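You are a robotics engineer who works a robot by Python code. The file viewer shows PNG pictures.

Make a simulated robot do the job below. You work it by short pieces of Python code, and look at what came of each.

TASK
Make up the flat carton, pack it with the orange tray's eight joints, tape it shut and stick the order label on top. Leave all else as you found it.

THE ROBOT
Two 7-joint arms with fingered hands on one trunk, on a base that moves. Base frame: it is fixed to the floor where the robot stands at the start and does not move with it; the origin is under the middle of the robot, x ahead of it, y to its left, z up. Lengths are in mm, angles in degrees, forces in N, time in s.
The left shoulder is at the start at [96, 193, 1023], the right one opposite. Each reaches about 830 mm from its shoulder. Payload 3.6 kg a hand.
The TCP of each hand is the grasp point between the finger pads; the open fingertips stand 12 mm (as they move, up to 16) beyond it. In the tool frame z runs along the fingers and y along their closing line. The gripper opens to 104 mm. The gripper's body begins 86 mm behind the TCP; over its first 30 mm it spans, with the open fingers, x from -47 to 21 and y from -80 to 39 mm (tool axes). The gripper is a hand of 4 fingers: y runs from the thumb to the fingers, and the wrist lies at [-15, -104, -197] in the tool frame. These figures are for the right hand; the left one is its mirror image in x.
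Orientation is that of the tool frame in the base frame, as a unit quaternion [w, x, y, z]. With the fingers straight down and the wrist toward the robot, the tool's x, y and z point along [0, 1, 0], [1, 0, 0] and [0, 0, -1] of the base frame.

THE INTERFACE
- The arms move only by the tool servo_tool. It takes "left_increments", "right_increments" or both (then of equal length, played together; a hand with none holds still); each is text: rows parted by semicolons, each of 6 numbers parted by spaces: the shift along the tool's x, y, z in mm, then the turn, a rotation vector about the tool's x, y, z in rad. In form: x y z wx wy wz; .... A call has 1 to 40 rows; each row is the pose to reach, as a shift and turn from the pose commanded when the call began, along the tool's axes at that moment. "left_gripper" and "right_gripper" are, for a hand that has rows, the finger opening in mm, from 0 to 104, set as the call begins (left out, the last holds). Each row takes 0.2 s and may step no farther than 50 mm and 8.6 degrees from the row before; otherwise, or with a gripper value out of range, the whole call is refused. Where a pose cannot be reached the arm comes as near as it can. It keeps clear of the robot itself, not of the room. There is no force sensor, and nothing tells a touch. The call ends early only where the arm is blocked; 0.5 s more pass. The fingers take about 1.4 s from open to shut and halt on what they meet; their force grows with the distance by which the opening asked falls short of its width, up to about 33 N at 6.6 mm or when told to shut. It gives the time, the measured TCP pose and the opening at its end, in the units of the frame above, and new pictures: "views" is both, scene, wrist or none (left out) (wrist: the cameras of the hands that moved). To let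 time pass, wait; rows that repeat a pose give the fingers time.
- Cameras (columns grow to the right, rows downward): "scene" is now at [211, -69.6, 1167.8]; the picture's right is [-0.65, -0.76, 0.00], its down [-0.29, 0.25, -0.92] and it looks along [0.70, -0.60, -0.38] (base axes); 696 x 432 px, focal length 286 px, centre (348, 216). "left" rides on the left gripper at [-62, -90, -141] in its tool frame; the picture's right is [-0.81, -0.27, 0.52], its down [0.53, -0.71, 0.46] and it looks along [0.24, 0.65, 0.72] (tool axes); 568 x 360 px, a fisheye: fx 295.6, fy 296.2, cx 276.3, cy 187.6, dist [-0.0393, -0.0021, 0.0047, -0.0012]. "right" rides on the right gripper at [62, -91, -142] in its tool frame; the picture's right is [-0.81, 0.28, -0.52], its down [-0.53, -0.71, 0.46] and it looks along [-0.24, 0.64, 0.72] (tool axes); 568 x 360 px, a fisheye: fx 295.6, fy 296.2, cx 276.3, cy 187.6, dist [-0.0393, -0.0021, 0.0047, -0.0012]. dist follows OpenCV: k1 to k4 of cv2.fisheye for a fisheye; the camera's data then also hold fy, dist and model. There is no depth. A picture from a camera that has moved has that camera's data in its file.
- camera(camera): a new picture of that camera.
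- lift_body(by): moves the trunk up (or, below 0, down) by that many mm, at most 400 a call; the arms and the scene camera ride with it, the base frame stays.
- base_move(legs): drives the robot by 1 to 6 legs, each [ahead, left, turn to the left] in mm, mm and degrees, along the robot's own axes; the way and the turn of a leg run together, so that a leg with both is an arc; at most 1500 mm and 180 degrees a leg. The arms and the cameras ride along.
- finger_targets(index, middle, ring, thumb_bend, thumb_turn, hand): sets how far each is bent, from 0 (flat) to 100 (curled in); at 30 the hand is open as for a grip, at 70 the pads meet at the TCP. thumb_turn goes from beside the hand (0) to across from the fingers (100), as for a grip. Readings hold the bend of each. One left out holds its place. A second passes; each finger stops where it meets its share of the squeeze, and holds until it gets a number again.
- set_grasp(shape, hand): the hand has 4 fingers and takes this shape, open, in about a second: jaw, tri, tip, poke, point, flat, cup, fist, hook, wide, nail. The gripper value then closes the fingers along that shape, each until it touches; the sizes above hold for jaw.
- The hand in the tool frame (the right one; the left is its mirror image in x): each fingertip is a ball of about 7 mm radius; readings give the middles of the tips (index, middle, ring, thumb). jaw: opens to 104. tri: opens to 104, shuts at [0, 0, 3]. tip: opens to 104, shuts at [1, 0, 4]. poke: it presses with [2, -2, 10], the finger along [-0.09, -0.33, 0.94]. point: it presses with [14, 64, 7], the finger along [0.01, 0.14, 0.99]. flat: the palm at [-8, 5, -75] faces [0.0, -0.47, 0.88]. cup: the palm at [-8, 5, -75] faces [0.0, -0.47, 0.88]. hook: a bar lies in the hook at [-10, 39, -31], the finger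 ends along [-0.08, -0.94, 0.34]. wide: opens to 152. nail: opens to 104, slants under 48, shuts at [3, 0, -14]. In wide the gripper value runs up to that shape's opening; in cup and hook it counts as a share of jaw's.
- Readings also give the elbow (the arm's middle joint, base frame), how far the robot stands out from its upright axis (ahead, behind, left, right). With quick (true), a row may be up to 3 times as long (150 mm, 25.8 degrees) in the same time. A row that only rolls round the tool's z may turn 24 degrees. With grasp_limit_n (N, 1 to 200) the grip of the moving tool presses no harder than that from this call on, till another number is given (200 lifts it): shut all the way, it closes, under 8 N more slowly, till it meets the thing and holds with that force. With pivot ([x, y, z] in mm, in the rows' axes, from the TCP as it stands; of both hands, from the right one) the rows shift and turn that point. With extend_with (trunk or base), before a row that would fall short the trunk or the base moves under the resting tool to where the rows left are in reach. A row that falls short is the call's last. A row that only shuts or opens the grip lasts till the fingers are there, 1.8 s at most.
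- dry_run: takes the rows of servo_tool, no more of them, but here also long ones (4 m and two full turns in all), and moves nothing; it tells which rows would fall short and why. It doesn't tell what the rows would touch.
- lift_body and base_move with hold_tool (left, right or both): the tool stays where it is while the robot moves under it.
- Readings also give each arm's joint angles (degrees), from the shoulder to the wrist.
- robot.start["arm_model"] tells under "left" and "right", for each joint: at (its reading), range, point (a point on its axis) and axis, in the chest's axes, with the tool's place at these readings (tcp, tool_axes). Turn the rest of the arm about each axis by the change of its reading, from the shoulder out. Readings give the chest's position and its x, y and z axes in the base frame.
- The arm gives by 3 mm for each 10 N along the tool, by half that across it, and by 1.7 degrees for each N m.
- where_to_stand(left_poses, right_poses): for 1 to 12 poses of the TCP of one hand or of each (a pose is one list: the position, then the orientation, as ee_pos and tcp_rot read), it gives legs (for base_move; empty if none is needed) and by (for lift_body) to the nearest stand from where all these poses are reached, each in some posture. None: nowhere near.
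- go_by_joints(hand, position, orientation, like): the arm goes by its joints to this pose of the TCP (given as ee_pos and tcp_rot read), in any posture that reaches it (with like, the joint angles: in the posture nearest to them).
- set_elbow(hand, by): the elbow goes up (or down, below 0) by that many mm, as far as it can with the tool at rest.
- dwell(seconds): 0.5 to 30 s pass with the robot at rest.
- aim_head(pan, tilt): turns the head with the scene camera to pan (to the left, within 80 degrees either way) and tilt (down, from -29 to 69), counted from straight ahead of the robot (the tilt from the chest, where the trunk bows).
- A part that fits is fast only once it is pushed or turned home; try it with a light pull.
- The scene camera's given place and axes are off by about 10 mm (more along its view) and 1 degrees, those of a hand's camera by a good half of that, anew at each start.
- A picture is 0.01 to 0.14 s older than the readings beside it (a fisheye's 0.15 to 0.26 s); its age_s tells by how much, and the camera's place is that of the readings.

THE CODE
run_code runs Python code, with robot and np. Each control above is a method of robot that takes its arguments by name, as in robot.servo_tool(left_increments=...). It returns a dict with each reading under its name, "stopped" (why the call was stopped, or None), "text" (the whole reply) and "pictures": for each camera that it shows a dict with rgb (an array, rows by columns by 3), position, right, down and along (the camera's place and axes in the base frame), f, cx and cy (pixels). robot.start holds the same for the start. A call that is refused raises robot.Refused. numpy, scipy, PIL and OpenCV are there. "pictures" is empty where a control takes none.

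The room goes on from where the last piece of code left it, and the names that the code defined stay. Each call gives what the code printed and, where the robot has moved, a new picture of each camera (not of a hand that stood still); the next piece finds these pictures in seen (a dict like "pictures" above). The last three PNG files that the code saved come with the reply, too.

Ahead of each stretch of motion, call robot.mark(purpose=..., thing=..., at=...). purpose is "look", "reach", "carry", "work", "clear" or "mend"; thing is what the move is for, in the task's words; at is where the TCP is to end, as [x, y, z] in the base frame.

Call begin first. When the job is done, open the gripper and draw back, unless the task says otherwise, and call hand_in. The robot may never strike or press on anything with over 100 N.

Request:
begin()

```text
The code runs in /workdir/runs/start0.
time_s: 0.0
left_ee_pos: [479.8, -68.2, 1017.3]
left_tcp_rot: [0.0, 0.707, 0.707, 0.001]
left_grip_width: 103.8
left_shape: jaw
left_bend: [30.0, 30.0, 30.0, 30.0, 97.0]
left_fingertips: [[-6.3, 57.3, 3.3], [10.5, 59.5, 4.0], [27.9, 60.0, -0.6], [-0.1, -59.4, 2.4]]
left_joint angles: [142.3, 9.6, -69.6, 103.2, -108.1, 110.0, -93.5]
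left_elbow: [392.6, 220.0, 1115.8]
right_ee_pos: [303.5, -389.6, 1006.3]
right_tcp_rot: [0.001, 0.707, 0.707, 0.001]
right_grip_width: 103.5
right_shape: jaw
right_bend: [30.0, 30.0, 30.0, 30.0, 97.0]
right_fingertips: [[5.8, 58.3, 3.4], [-11.5, 58.7, 3.6], [-27.8, 58.9, 0.5], [0.2, -59.7, 1.5]]
right_joint angles: [17.7, 72.6, 81.7, 132.0, 99.4, -114.5, 27.4]
right_elbow: [78.9, -498.1, 960.2]
trunk travel left (down, up): [-250.0, 286.0]
robot x, y, heading: [-1.2, -1.4, -0.1]
stands out: [556.0, 292.0, 279.0, 563.0]
chest position: [79.7, 0.6, 1034.9]
chest axes: [[0.8012, 0.0, -0.5984], [0.0, 1.0, 0.0], [0.5984, 0.0, 0.8012]]
head pan, tilt: [-40.7, 22.5]
at 0 s; pictures: scene, right, left
```

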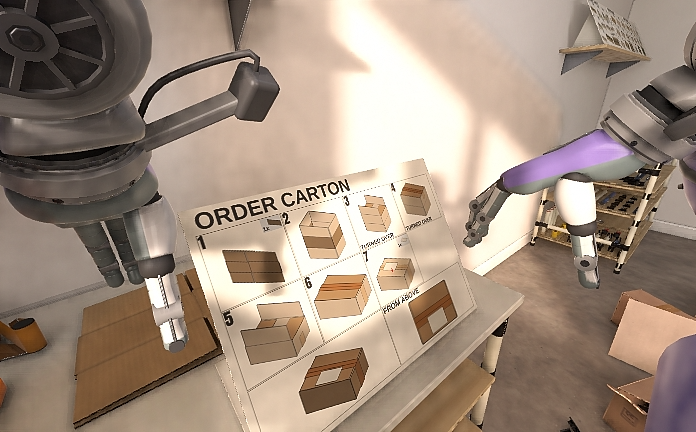

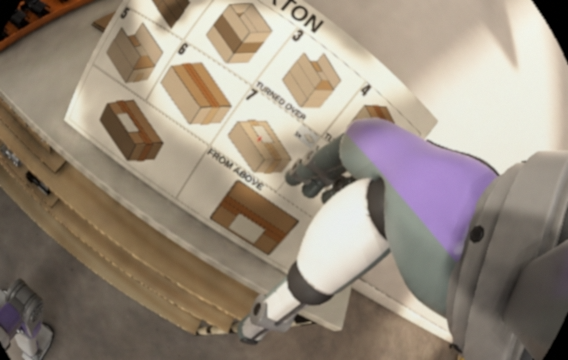

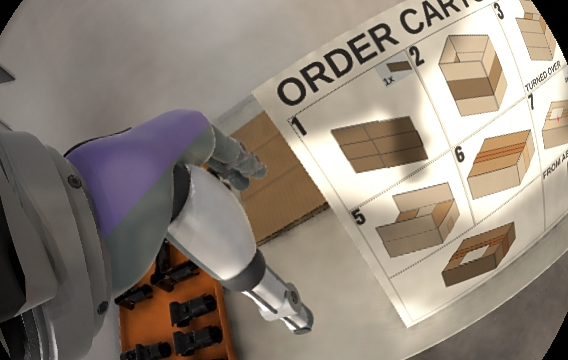

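```python
from PIL import Image
import os
print(robot.start.keys())
print(robot.start['arm_model'])
print(robot.start['text'])
P=robot.start['pictures']
for k,v in P.items():
    print(k,{a:(b if a!='rgb' else b.shape) for a,b in v.items()})
def save(rgb,name,box=None,s=1):
    im=Image.fromarray(rgb)
    if box: im=im.crop(box)
    im=im.resize((int(im.width*s),int(im.height*s)),Image.LANCZOS)
    im.save(name)
save(P['scene']['rgb'],'a.png',(170,140,490,432),4)
save(P['left']['rgb'],'b.png',(250,0,568,330),4)
save(P['right']['rgb'],'c.png',(60,0,440,280),4)
print(os.getcwd(),os.listdir('.'))
```

```text
dict_keys(['stopped', 'text', 'time_s', 'left_ee_pos', 'left_tcp_rot', 'left_grip_width', 'left_shape', 'left_bend', 'left_fingertips', 'left_joint angles', 'left_elbow', 'right_ee_pos', 'right_tcp_rot', 'right_grip_width', 'right_shape', 'right_bend', 'right_fingertips', 'right_joint angles', 'right_elbow', 'trunk travel left (down, up)', 'robot x, y, heading', 'stands out', 'chest position', 'chest axes', 'head pan, tilt', 'pictures', 'arm_model'])
{'left': {'at': [142.26, 9.63, -69.62, 103.18, -108.07, 110.0, -93.48], 'range': [[-66.0, 170.0], [-23.0, 147.0], [-147.0, 147.0], [2.0, 144.0], [-164.0, 164.0], [-115.0, 115.0], [-172.0, 172.0]], 'point': [[20.0, 124.6, 0.0], [20.0, 192.6, 0.0], [76.5, 208.3, 73.0], [203.0, 217.9, 253.1], [190.2, 130.0, 291.3], [129.1, -53.7, 320.8], [181.9, -53.7, 305.5]], 'axis': [[0.0, -1.0, 0.0], [-0.7908, 0.0, 0.6121], [-0.6035, -0.1673, -0.7796], [0.7769, -0.3434, -0.5277], [0.3123, 0.938, -0.1505], [0.2787, 0.061, 0.9584], [-0.9602, -0.0001, 0.2793]], 'slides': [False, False, False, False, False, False, False], 'tcp': [330.8, -68.7, 225.4], 'tool_axes': [[-0.0002, 1.0, -0.0002], [0.8009, 0.0003, 0.5988], [0.5988, -0.0001, -0.8009]]},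 'right': {'at': [17.66, 72.56, 81.69, 132.01, 99.36, -114.45, 27.35], 'range': [[-66.0, 170.0], [-23.0, 147.0], [-147.0, 147.0], [2.0, 144.0], [-164.0, 164.0], [-115.0, 115.0], [-172.0, 172.0]], 'point': [[20.0, -124.6, 0.0], [20.0, -192.6, 0.0], [28.5, -281.9, -26.7], [44.0, -498.9, -61.6], [27.3, -486.8, 32.8], [-6.2, -405.0, 207.6], [46.6, -404.9, 192.2]], 'axis': [[0.0, -1.0, 0.0], [-0.9529, 0.0, -0.3033], [0.0909, -0.954, -0.2856], [-0.9847, -0.0433, -0.1687], [-0.1712, 0.4181, 0.8921], [0.1287, -0.8882, 0.441], [0.9601, 0.0002, -0.2798]], 'slides': [False, False, False, False, False, False, False], 'tcp': [195.5, -389.9, 112.0], 'tool_axes': [[-0.0001, 1.0, 0.0001], [0.8012, 0.0, 0.5984], [0.5984, 0.0002, -0.8012]]}}
time_s: 0.0
left_ee_pos: [479.8, -68.2, 1017.3]
left_tcp_rot: [0.0, 0.707, 0.707, 0.001]
left_grip_width: 103.8
left_shape: jaw
left_bend: [30.0, 30.0, 30.0, 30.0, 97.0]
left_fingertips: [[-6.3, 57.3, 3.3], [10.5, 59.5, 4.0], [27.9, 60.0, -0.6], [-0.1, -59.4, 2.4]]
left_joint angles: [142.3, 9.6, -69.6, 103.2, -108.1, 110.0, -93.5]
left_elbow: [392.6, 220.0, 1115.8]
right_ee_pos: [303.5, -389.6, 1006.3]
right_tcp_rot: [0.001, 0.707, 0.707, 0.001]
right_grip_width: 103.5
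right_shape: jaw
right_bend: [30.0, 30.0, 30.0, 30.0, 97.0]
right_fingertips: [[5.8, 58.3, 3.4], [-11.5, 58.7, 3.6], [-27.8, 58.9, 0.5], [0.2, -59.7, 1.5]]
right_joint angles: [17.7, 72.6, 81.7, 132.0, 99.4, -114.5, 27.4]
right_elbow: [78.9, -498.1, 960.2]
trunk travel left (down, up): [-250.0, 286.0]
robot x, y, heading: [-1.2, -1.4, -0.1]
stands out: [556.0, 292.0, 279.0, 563.0]
chest position: [79.7, 0.6, 1034.9]
chest axes: [[0.8012, 0.0, -0.5984], [0.0, 1.0, 0.0], [0.5984, 0.0, 0.8012]]
head pan, tilt: [-40.7, 22.5]
scene {'position': array([ 211. ,  -69.6, 1167.8]), 'right': array([-0.6523, -0.758 ,  0.    ]), 'down': array([-0.2899,  0.2494, -0.924 ]), 'along': array([ 0.7004, -0.6027, -0.3824]), 'f': 286.3, 'cx': 348.0, 'cy': 216.0, 'age_s': 0.046, 'rgb': (432, 696, 3)}
right {'position': array([ 213.4, -327.9, 1148. ]), 'right': array([ 0.2752, -0.8106,  0.517 ]), 'down': array([-0.7131, -0.5327, -0.4556]), 'along': array([ 0.6447, -0.2433, -0.7246]), 'f': 295.6, 'cx': 276.3, 'cy': 187.6, 'fy': 296.2, 'dist': array([-0.0393, -0.0021,  0.0047, -0.0012]), 'model': 'fisheye', 'age_s': 0.196, 'rgb': (360, 568, 3)}
left {'position': array([ 389.2, -130.4, 1158.2]), 'right': array([-0.2744, -0.8107, -0.5172]), 'down': array([-0.714 ,  0.5321, -0.4551]), 'along': array([ 0.6442,  0.2443, -0.7249]), 'f': 295.6, 'cx': 276.3, 'cy': 187.6, 'fy': 296.2, 'dist': array([-0.0393, -0.0021,  0.0047, -0.0012]), 'model': 'fisheye', 'age_s': 0.22, 'rgb': (360, 568, 3)}
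/workdir/runs/start0 ['now.json', '.link', '.new', 'a.png', '.mark', 'c.png', '.shown', 'printed.txt', 'pics', 'b.png']
at 0 s; pictures: a.png, b.png, c.png
```

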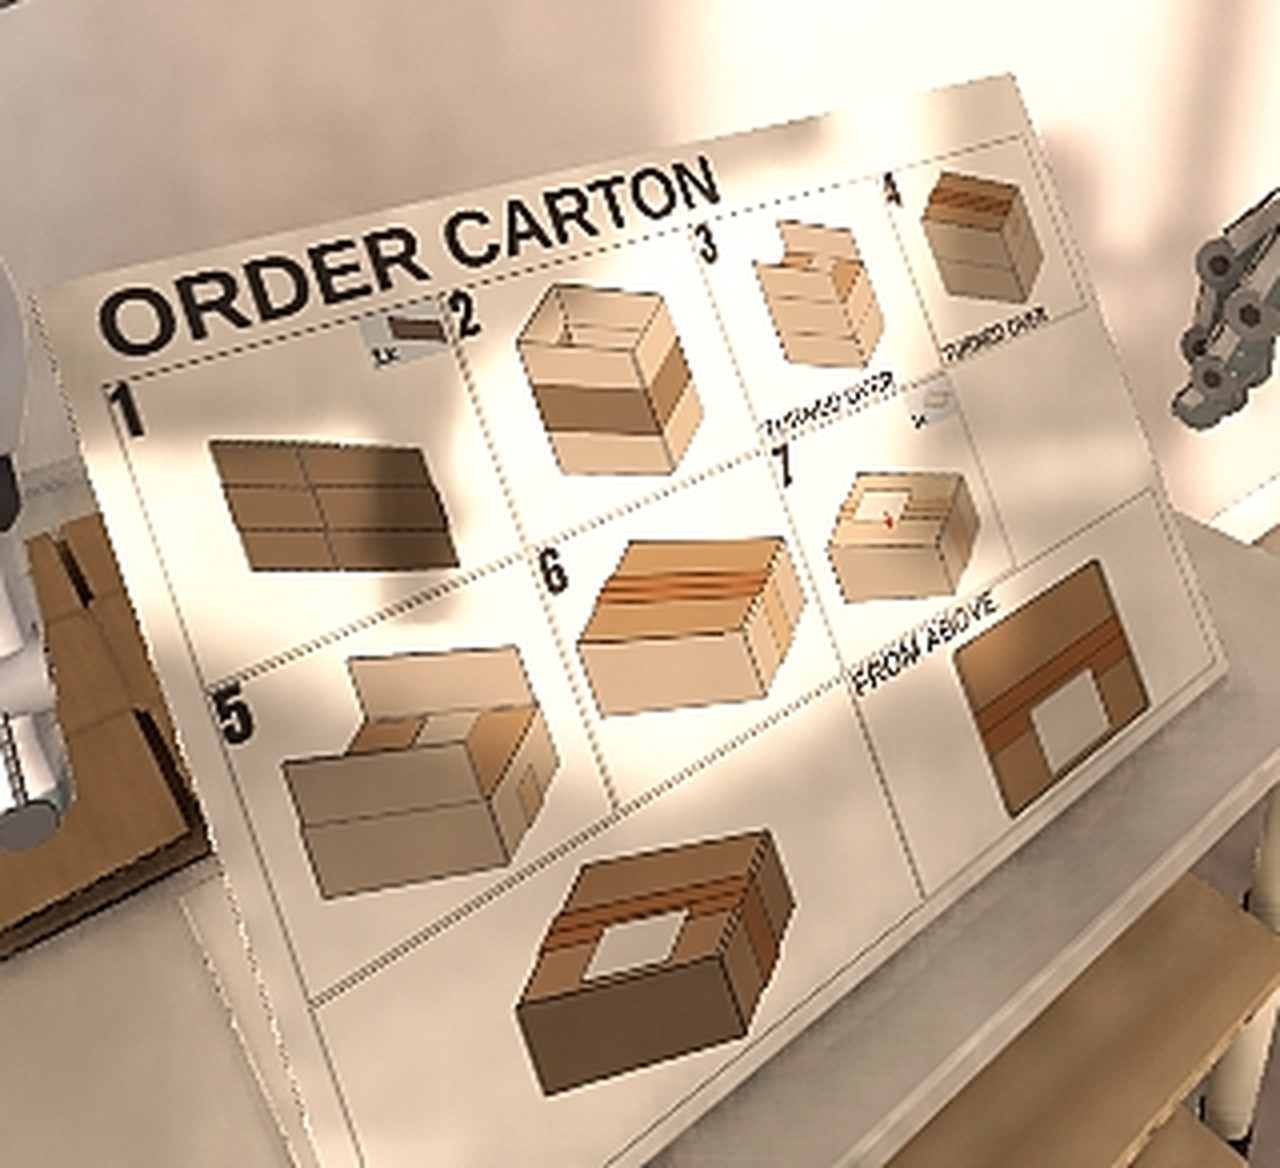

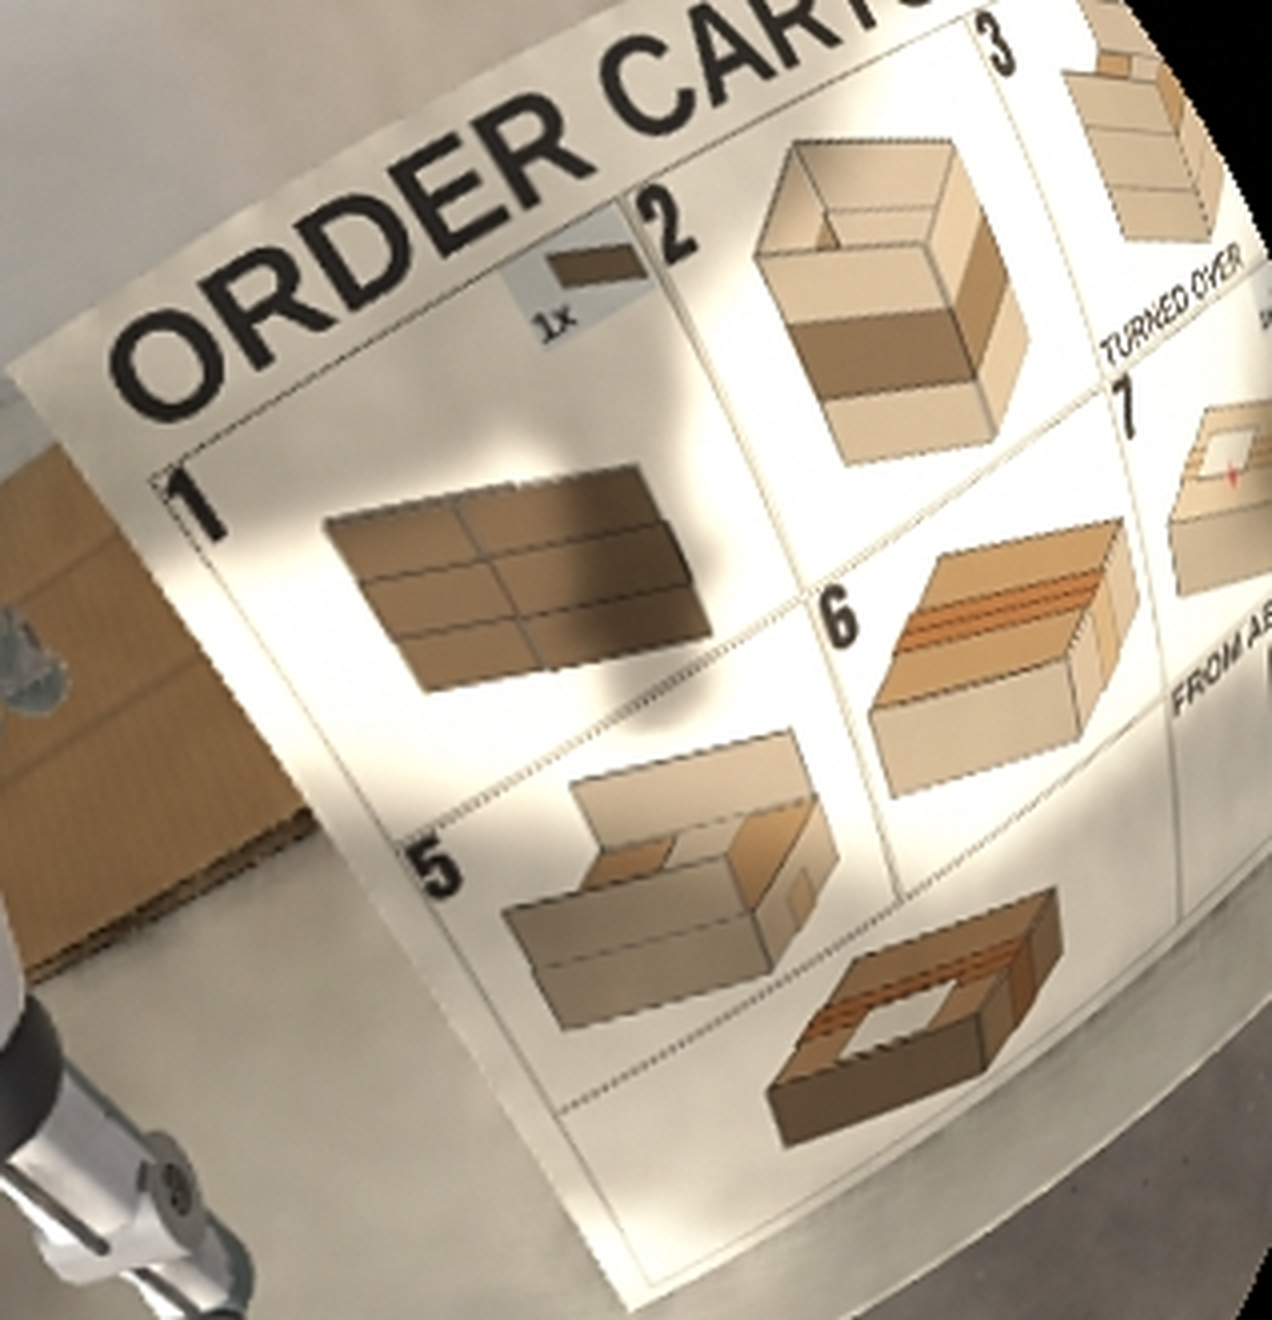

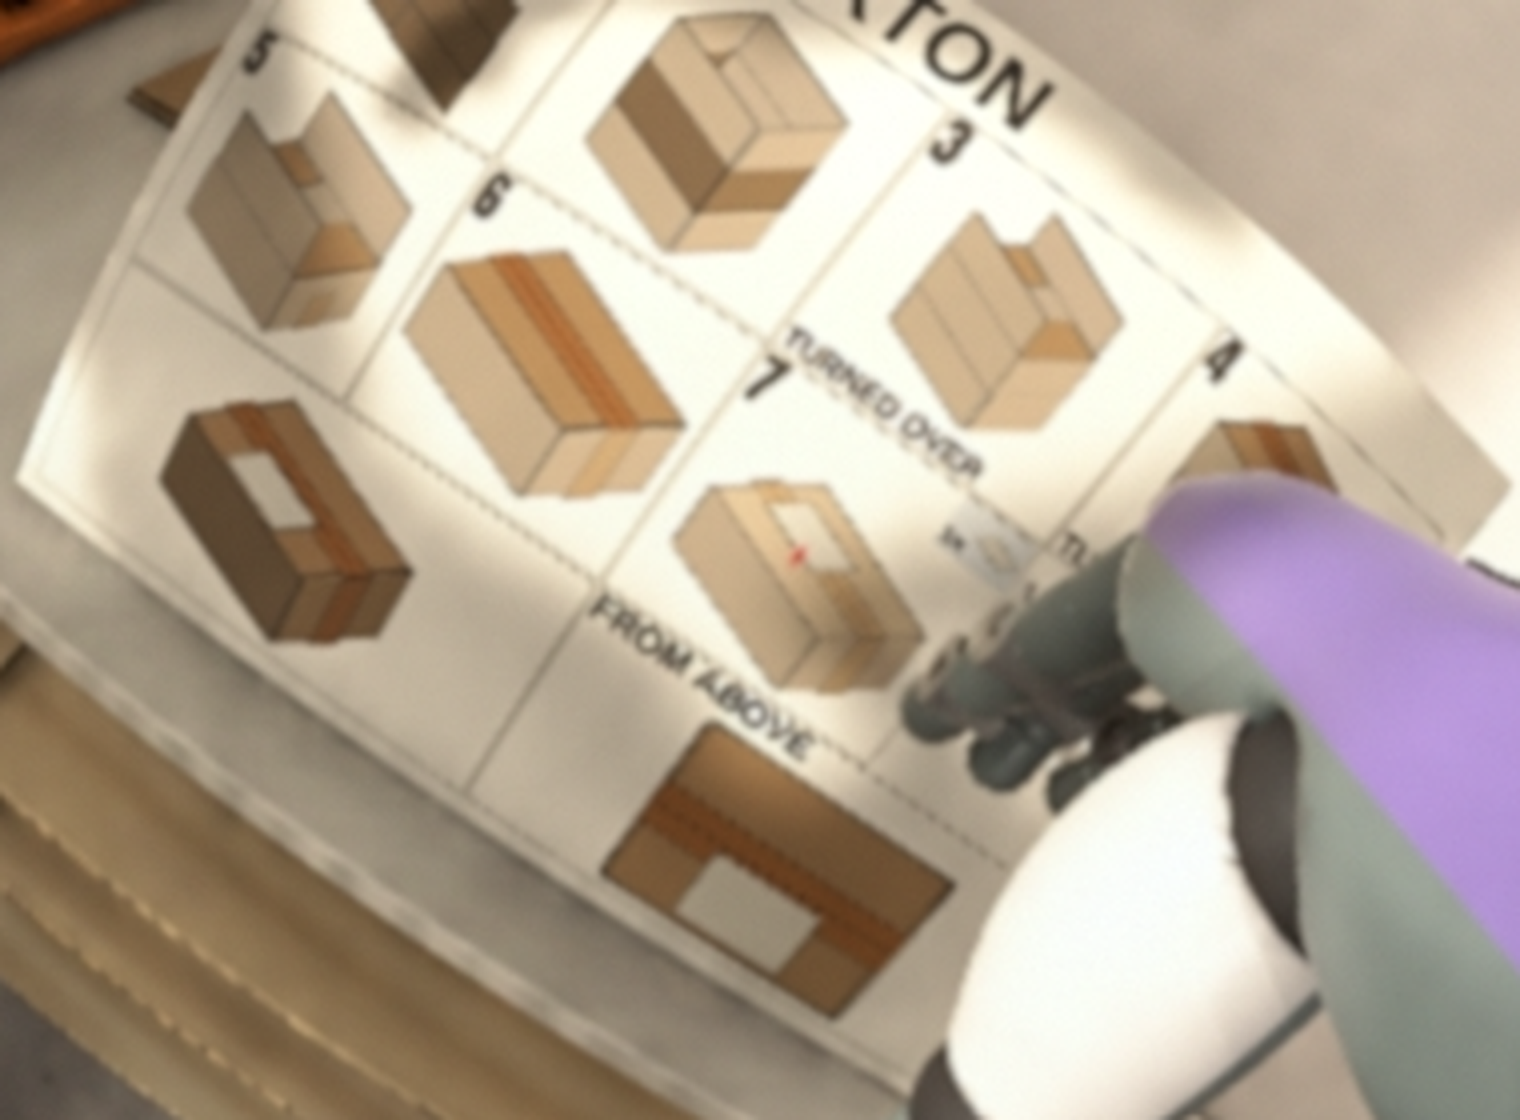

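```python
robot.mark(purpose="look",thing="the bench with carton, tray, tape and label")
r=robot.aim_head(pan=20,tilt=25)
print(r['text'])
H1=r['pictures']['scene']
save(H1['rgb'],'a.png',None,2)
```

```text
time_s: 1.7
left_ee_pos: [479.8, -68.2, 1017.3]
left_tcp_rot: [0.0, 0.707, 0.707, 0.001]
left_grip_width: 103.8
left_shape: jaw
left_bend: [30.0, 30.0, 30.0, 30.0, 97.0]
left_fingertips: [[-6.3, 57.3, 3.3], [10.5, 59.5, 4.0], [27.9, 60.0, -0.6], [-0.1, -59.4, 2.4]]
left_joint angles: [142.3, 9.6, -69.6, 103.2, -108.1, 110.0, -93.5]
left_elbow: [392.6, 220.0, 1115.8]
right_ee_pos: [303.6, -389.6, 1006.3]
right_tcp_rot: [0.001, 0.707, 0.707, 0.001]
right_grip_width: 103.5
right_shape: jaw
right_bend: [30.0, 30.0, 30.0, 30.0, 97.0]
right_fingertips: [[5.8, 58.3, 3.4], [-11.5, 58.7, 3.6], [-27.8, 58.9, 0.5], [0.2, -59.7, 1.5]]
right_joint angles: [17.7, 72.6, 81.7, 132.0, 99.4, -114.5, 27.4]
right_elbow: [78.9, -498.1, 960.2]
trunk travel left (down, up): [-250.0, 286.0]
robot x, y, heading: [-1.2, -1.4, -0.1]
stands out: [556.0, 292.0, 279.0, 563.0]
chest position: [79.7, 0.6, 1034.9]
chest axes: [[0.8012, 0.0, -0.5984], [0.0, 1.0, 0.0], [0.5984, 0.0, 0.8012]]
head pan, tilt: [20.0, 25.0]
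at 2 s; pictures: scene, a.png
```

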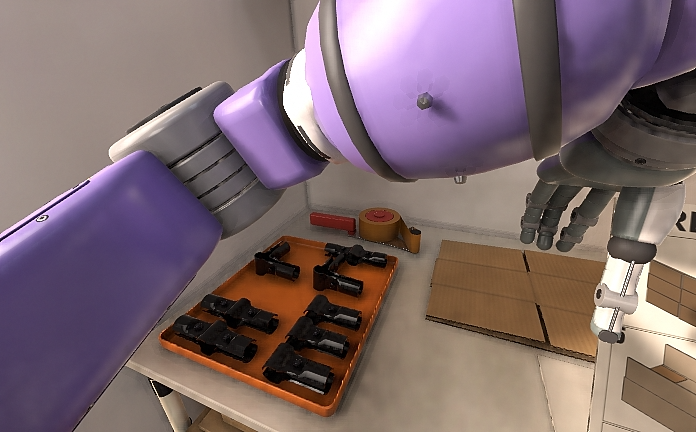

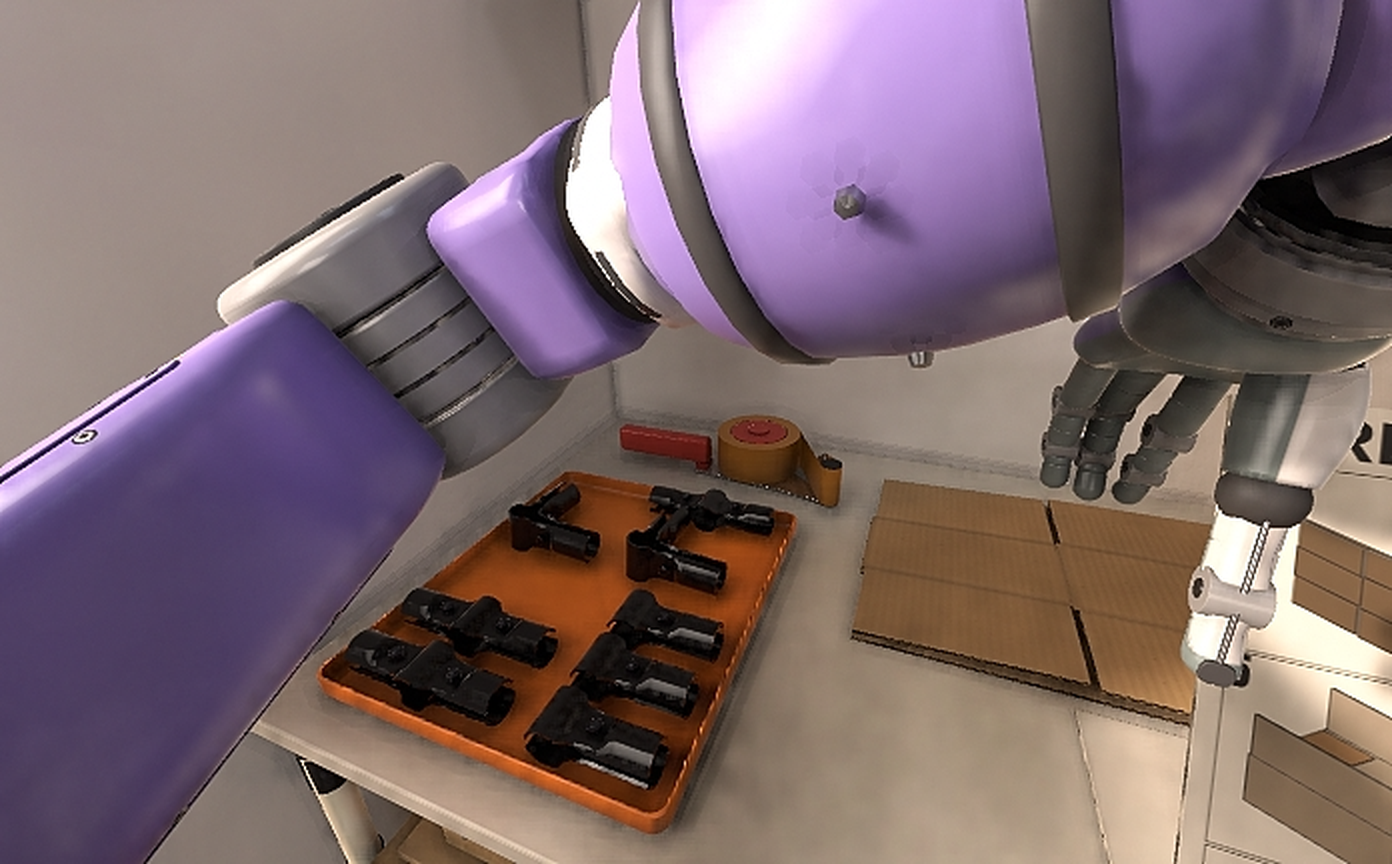

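```python
import cv2
from scipy.spatial.transform import Rotation as Rot, Slerp
from scipy.optimize import least_squares
from PIL import ImageDraw
np.set_printoptions(precision=1,suppress=True,linewidth=150)
def ray(c,u,v):
    if c.get('model')=='fisheye':
        x=(u-c['cx'])/c['f']; y=(v-c['cy'])/c['fy']; td=np.hypot(x,y); k=c['dist']; t=td
        for _ in range(20):
            t=td/(1+k[0]*t**2+k[1]*t**4+k[2]*t**6+k[3]*t**8)
        s=np.sin(t)/max(td,1e-9); d=np.array([x*s,y*s,np.cos(t)])
    else:
        d=np.array([(u-c['cx'])/c['f'],(v-c['cy'])/c['f'],1.])
    d=d[0]*c['right']+d[1]*c['down']+d[2]*c['along']
    return np.array(c['position'],float),d/np.linalg.norm(d)
def proj(c,p):
    q=np.array(p,float)-c['position']; x,y,z=q@c['right'],q@c['down'],q@c['along']
    if c.get('model')=='fisheye':
        r=np.hypot(x,y); t=np.arctan2(r,z); k=c['dist']; td=t*(1+k[0]*t**2+k[1]*t**4+k[2]*t**6+k[3]*t**8)
        return np.array([c['cx']+c['f']*td*x/max(r,1e-9),c['cy']+c['fy']*td*y/max(r,1e-9)])
    return np.array([c['cx']+c['f']*x/z,c['cy']+c['f']*y/z])
def onz(c,u,v,z):
    o,d=ray(c,u,v); return o+d*(z-o[2])/d[2]
def tri(*obs):
    A=np.zeros((3,3));b=np.zeros(3);R=[]
    for c,u,v in obs:
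        o,d=ray(c,u,v);M=np.eye(3)-np.outer(d,d);A+=M;b+=M@o;R.append((o,M))
    p=np.linalg.solve(A,b); return p,[round(float(np.linalg.norm(M@(p-o))),1) for o,M in R]
def grid(c,name,box=None,s=3,step=20,gain=1.0,pts=None):
    rgb=c['rgb']
    if gain!=1: rgb=(255*(rgb/255.)**(1/gain)).astype(np.uint8)
    im=Image.fromarray(rgb)
    if box is None: box=(0,0,im.width,im.height)
    im=im.crop(box); im=im.resize((int(im.width*s),int(im.height*s)),Image.BICUBIC)
    d=ImageDraw.Draw(im)
    for x in range((box[0]//step+1)*step,box[2],step):
        X=(x+.5-box[0])*s; d.line([X,0,X,8],fill=(0,255,255)); d.text((X+2,8),str(x),fill=(0,255,255))
        for y in range((box[1]//step+1)*step,box[3],step):
            Y=(y+.5-box[1])*s; d.point([(X,Y),(X+1,Y),(X-1,Y),(X,Y+1),(X,Y-1)],fill=(0,255,255))
    for y in range((box[1]//step+1)*step,box[3],step):
        Y=(y+.5-box[1])*s; d.line([0,Y,8,Y],fill=(0,255,255)); d.text((10,Y-5),str(y),fill=(0,255,255))
    if pts is not None:
        for p in pts:
            u,v=proj(c,p); X=(u+.5-box[0])*s;Y=(v+.5-box[1])*s; d.ellipse([X-3,Y-3,X+3,Y+3],outline=(0,255,0))
    im.save(name)
S0=P['scene'];L0=P['left'];R0=P['right']
grid(H1,'a.png',(290,180,620,380),4,gain=1.3)
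grid(L0,'b.png',(100,80,360,360),4,gain=1.3)
grid(S0,'c.png',(0,240,260,432),5,gain=1.3)
print({a:b for a,b in H1.items() if a!='rgb'})
```

```text
{'position': array([ 229.6,   36.1, 1163.2]), 'right': array([ 0.3, -0.9,  0. ]), 'down': array([-0.4, -0.1, -0.9]), 'along': array([ 0.9,  0.3, -0.4]), 'f': 286.3, 'cx': 348.0, 'cy': 216.0, 'age_s': 0.031}
at 2 s; pictures: a.png, b.png, c.png
```

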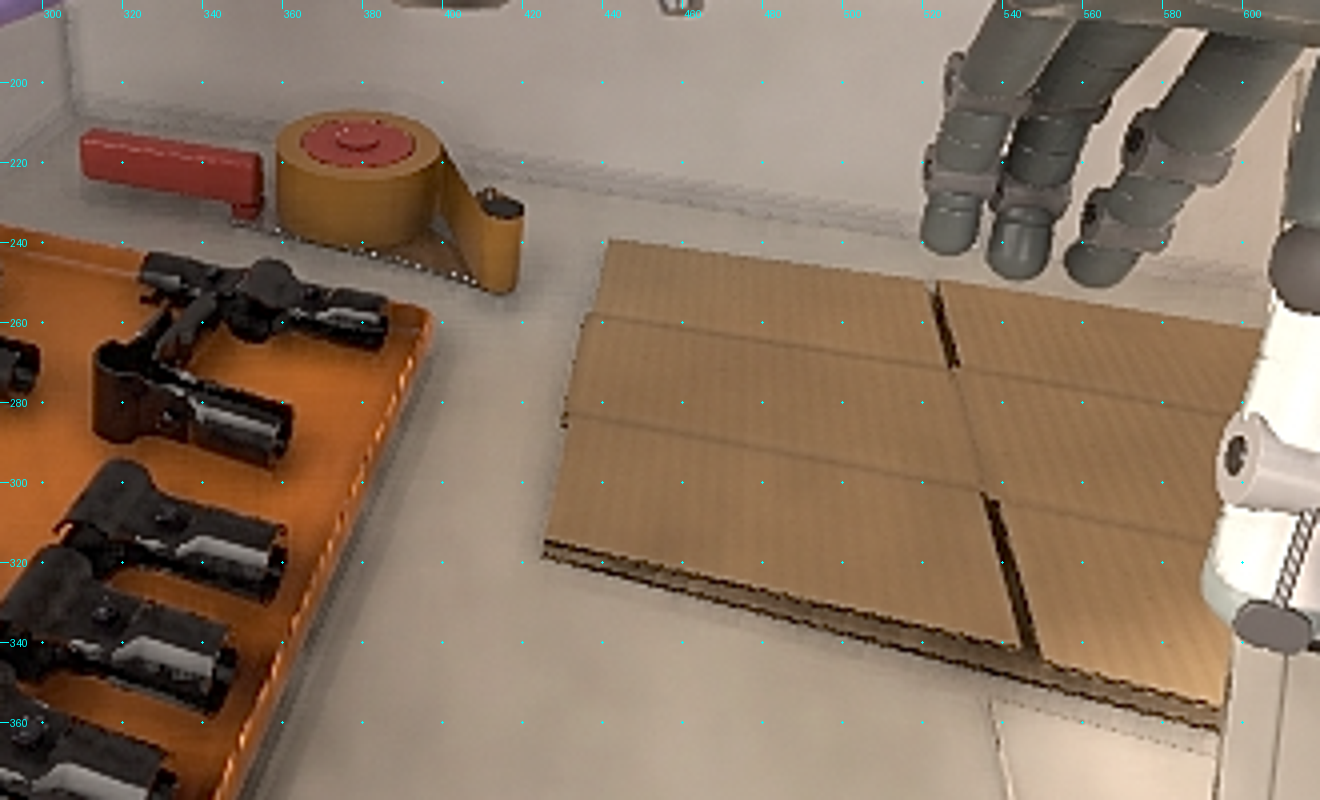

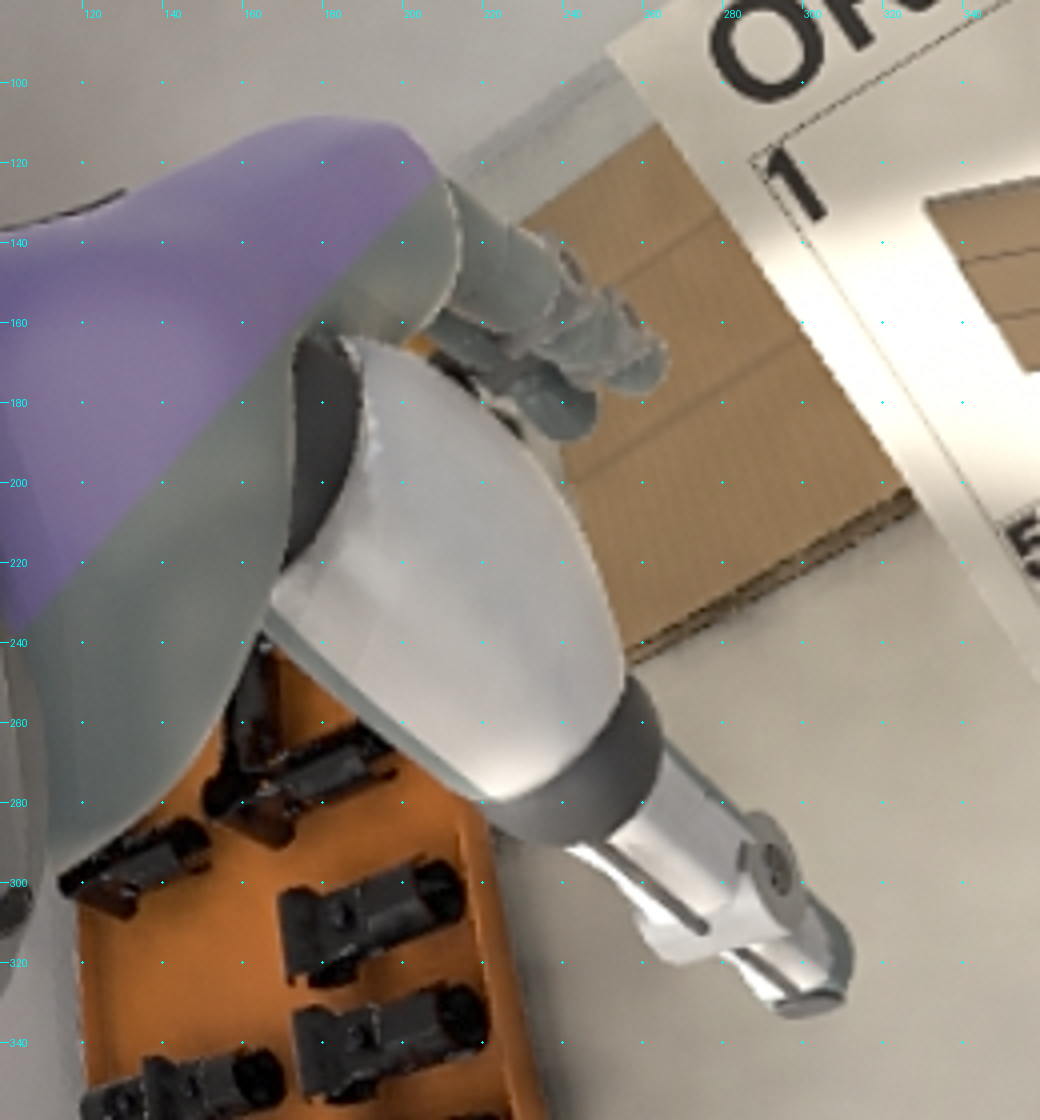

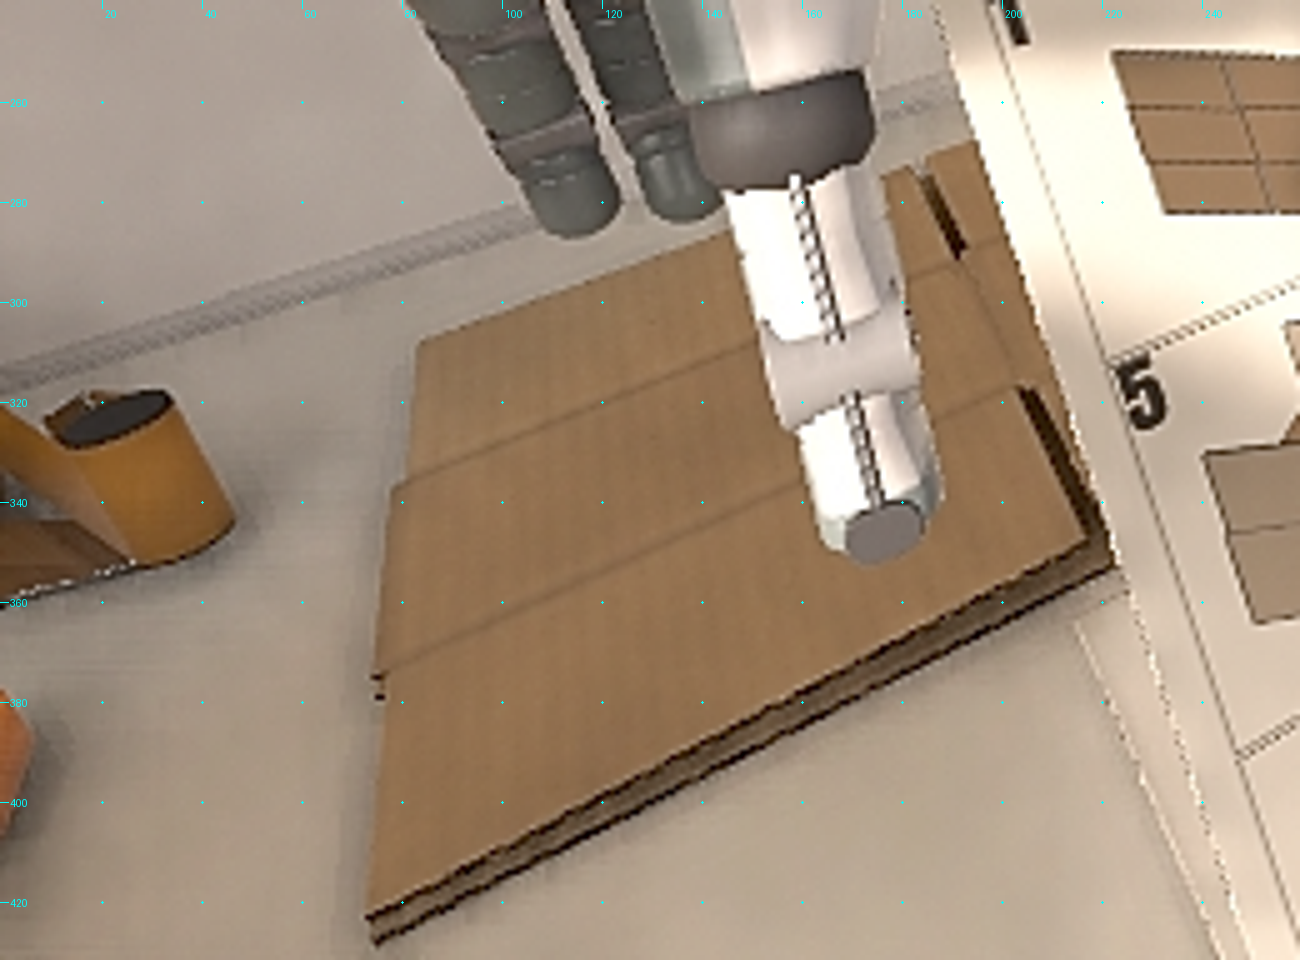

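```python
for n,a,b in [('nl',(73,422.5),(425.5,314.5)),('fl',(83,308),(441.5,239)),('sn',(204.5,317),(536.5,302.5)),('sf',(192,290.5),(528.5,271)),('cr',(74.5,375),(430,282.5))]:
    print(n,tri((S0,*a),(H1,*b)))
# card corners
print('TL',tri((S0,177.5,212),(L0,251,92)))
print('TR',tri((S0,423,158.5),(R0,437.5,121)))
print('BL',tri((L0,408,327.5),(R0,64.5,120)))
print('BR',onz(S0,477,310,760),onz(S0,477,310,780))
print('1',tri((S0,222,250),(L0,331,130)))
print('7',tri((S0,444.5,279.5),(R0,298.5,221)))
```

```text
nl (array([608.7,  38.1, 806.9]), [8.9, 8.9])
fl (array([865.9,  28.3, 812.9]), [11.0, 11.0])
sn (array([ 687.5, -136.5,  816.7]), [11.0, 11.0])
sf (array([ 778.8, -139.4,  820.1]), [11.1, 11.1])
cr (array([696.3,  38.8, 806.6]), [10.1, 10.1])
TL (array([ 542.7, -111.5, 1062.3]), [7.9, 7.9])
TR (array([ 518.2, -514.9, 1063.9]), [1.0, 1.0])
BL (array([419.1, -97.8, 779.2]), [2.1, 2.1])
BR [ 396.1 -582.4  760. ] [ 387.  -557.3  780. ]
1 (array([ 532.7, -141.6, 1007.5]), [9.6, 9.6])
7 (array([ 413.5, -454.5,  889. ]), [4.1, 4.1])
at 2 s; pictures: none, as the robot has not moved
```

```python
robot.mark(purpose="look",thing="the bench and the order label")
r=robot.lift_body(by=250)
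print(r['text'])
r=robot.aim_head(pan=-20,tilt=45)
H2=r['pictures']['scene']
print(r['head pan, tilt'],H2['position'],H2['along']*100)
save(H2['rgb'],'a.png',None,2)
```

```text
time_s: 5.4
left_ee_pos: [480.6, -68.4, 1265.4]
left_tcp_rot: [0.0, 0.707, 0.707, -0.001]
left_grip_width: 103.8
left_shape: jaw
left_bend: [30.0, 30.0, 30.0, 30.0, 97.0]
left_fingertips: [[-6.3, 57.3, 3.3], [10.5, 59.5, 4.0], [27.9, 60.0, -0.6], [-0.1, -59.4, 2.4]]
left_joint angles: [126.8, 11.0, -82.1, 91.6, -104.9, 94.9, -101.1]
left_elbow: [321.9, 223.1, 1396.0]
right_ee_pos: [305.4, -389.5, 1255.0]
right_tcp_rot: [-0.004, 0.706, 0.708, -0.002]
right_grip_width: 103.5
right_shape: jaw
right_bend: [30.0, 30.0, 30.0, 30.0, 97.0]
right_fingertips: [[5.8, 58.3, 3.4], [-11.5, 58.7, 3.6], [-27.8, 58.9, 0.5], [0.2, -59.7, 1.5]]
right_joint angles: [21.1, 75.0, 47.9, 126.3, 89.2, -110.7, 26.6]
right_elbow: [55.3, -500.5, 1219.0]
trunk travel left (down, up): [-500.0, 36.0]
robot x, y, heading: [-1.2, -1.4, -0.1]
stands out: [556.0, 260.0, 283.0, 568.0]
chest position: [11.4, 0.3, 1283.9]
chest axes: [[0.9654, 0.0, -0.2609], [0.0, 1.0, 0.0], [0.2609, 0.0, 0.9654]]
head pan, tilt: [20.0, 25.0]
[-20.0, 45.0] [ 127.3  -31.5 1391.9] [ 66.4 -24.2 -70.8]
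at 7 s; pictures: scene, right, left, a.png
```

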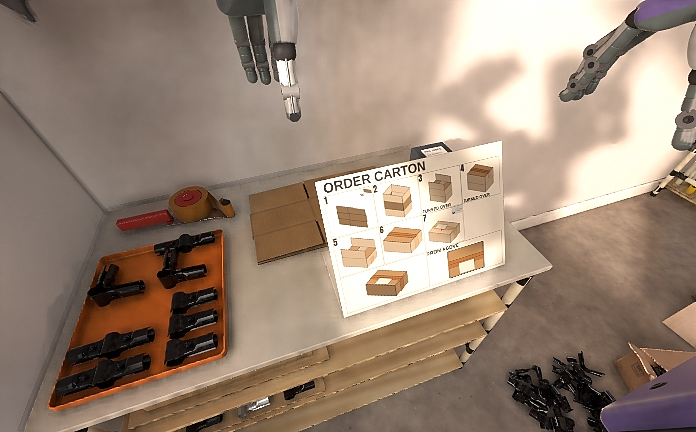

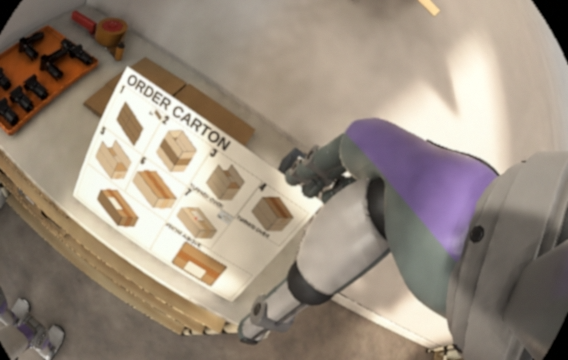

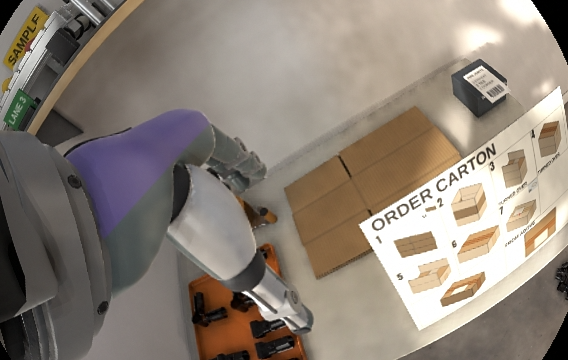

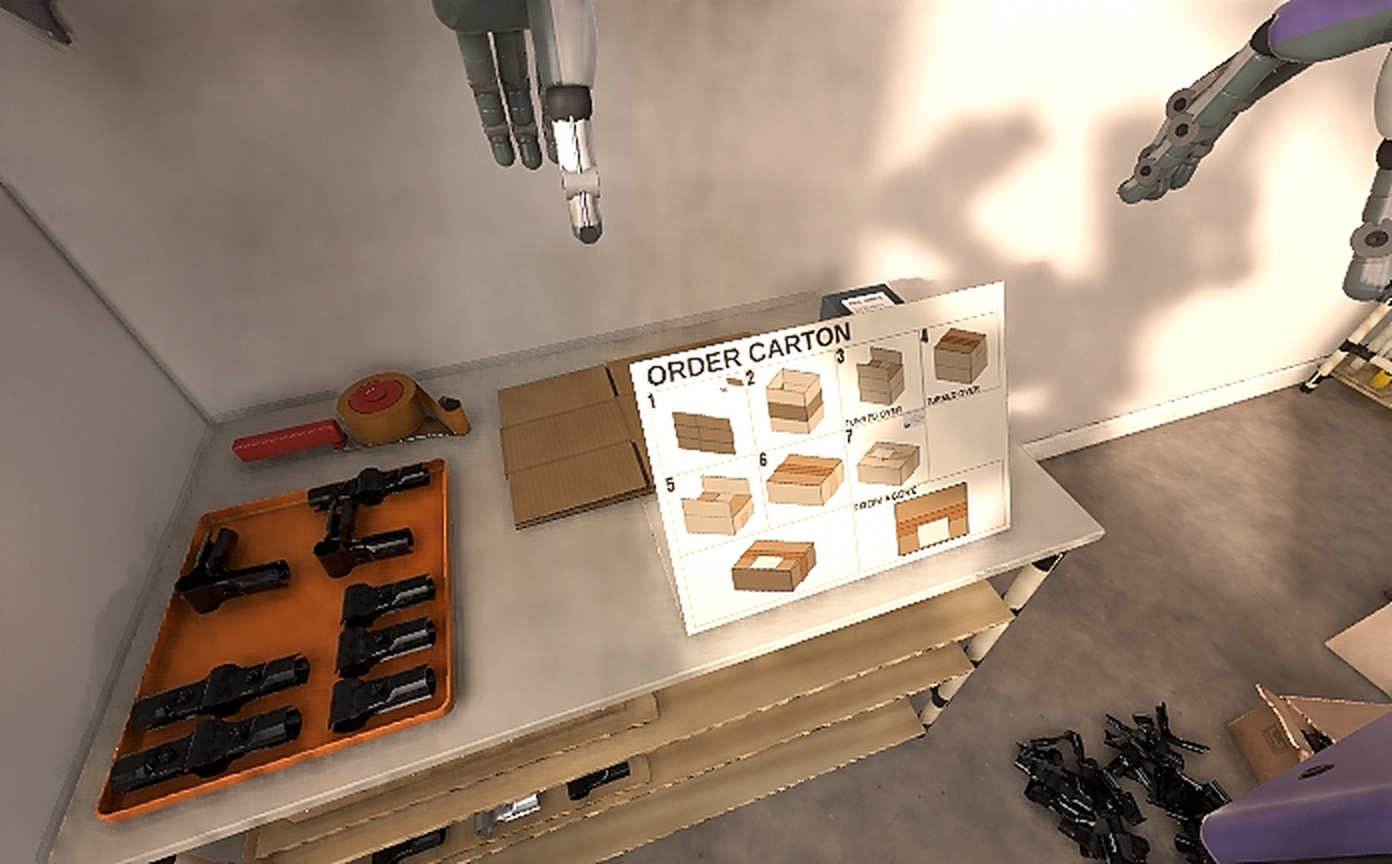

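```python
L1=seen['left'];R1=seen['right']
grid(L1,'a.png',(260,40,568,340),4,gain=1.2)
grid(H2,'b.png',(200,120,560,340),4,gain=1.2)
grid(R1,'c.png',(0,0,330,310),4,gain=1.2)
```

```text
at 7 s; pictures: a.png, b.png, c.png
```

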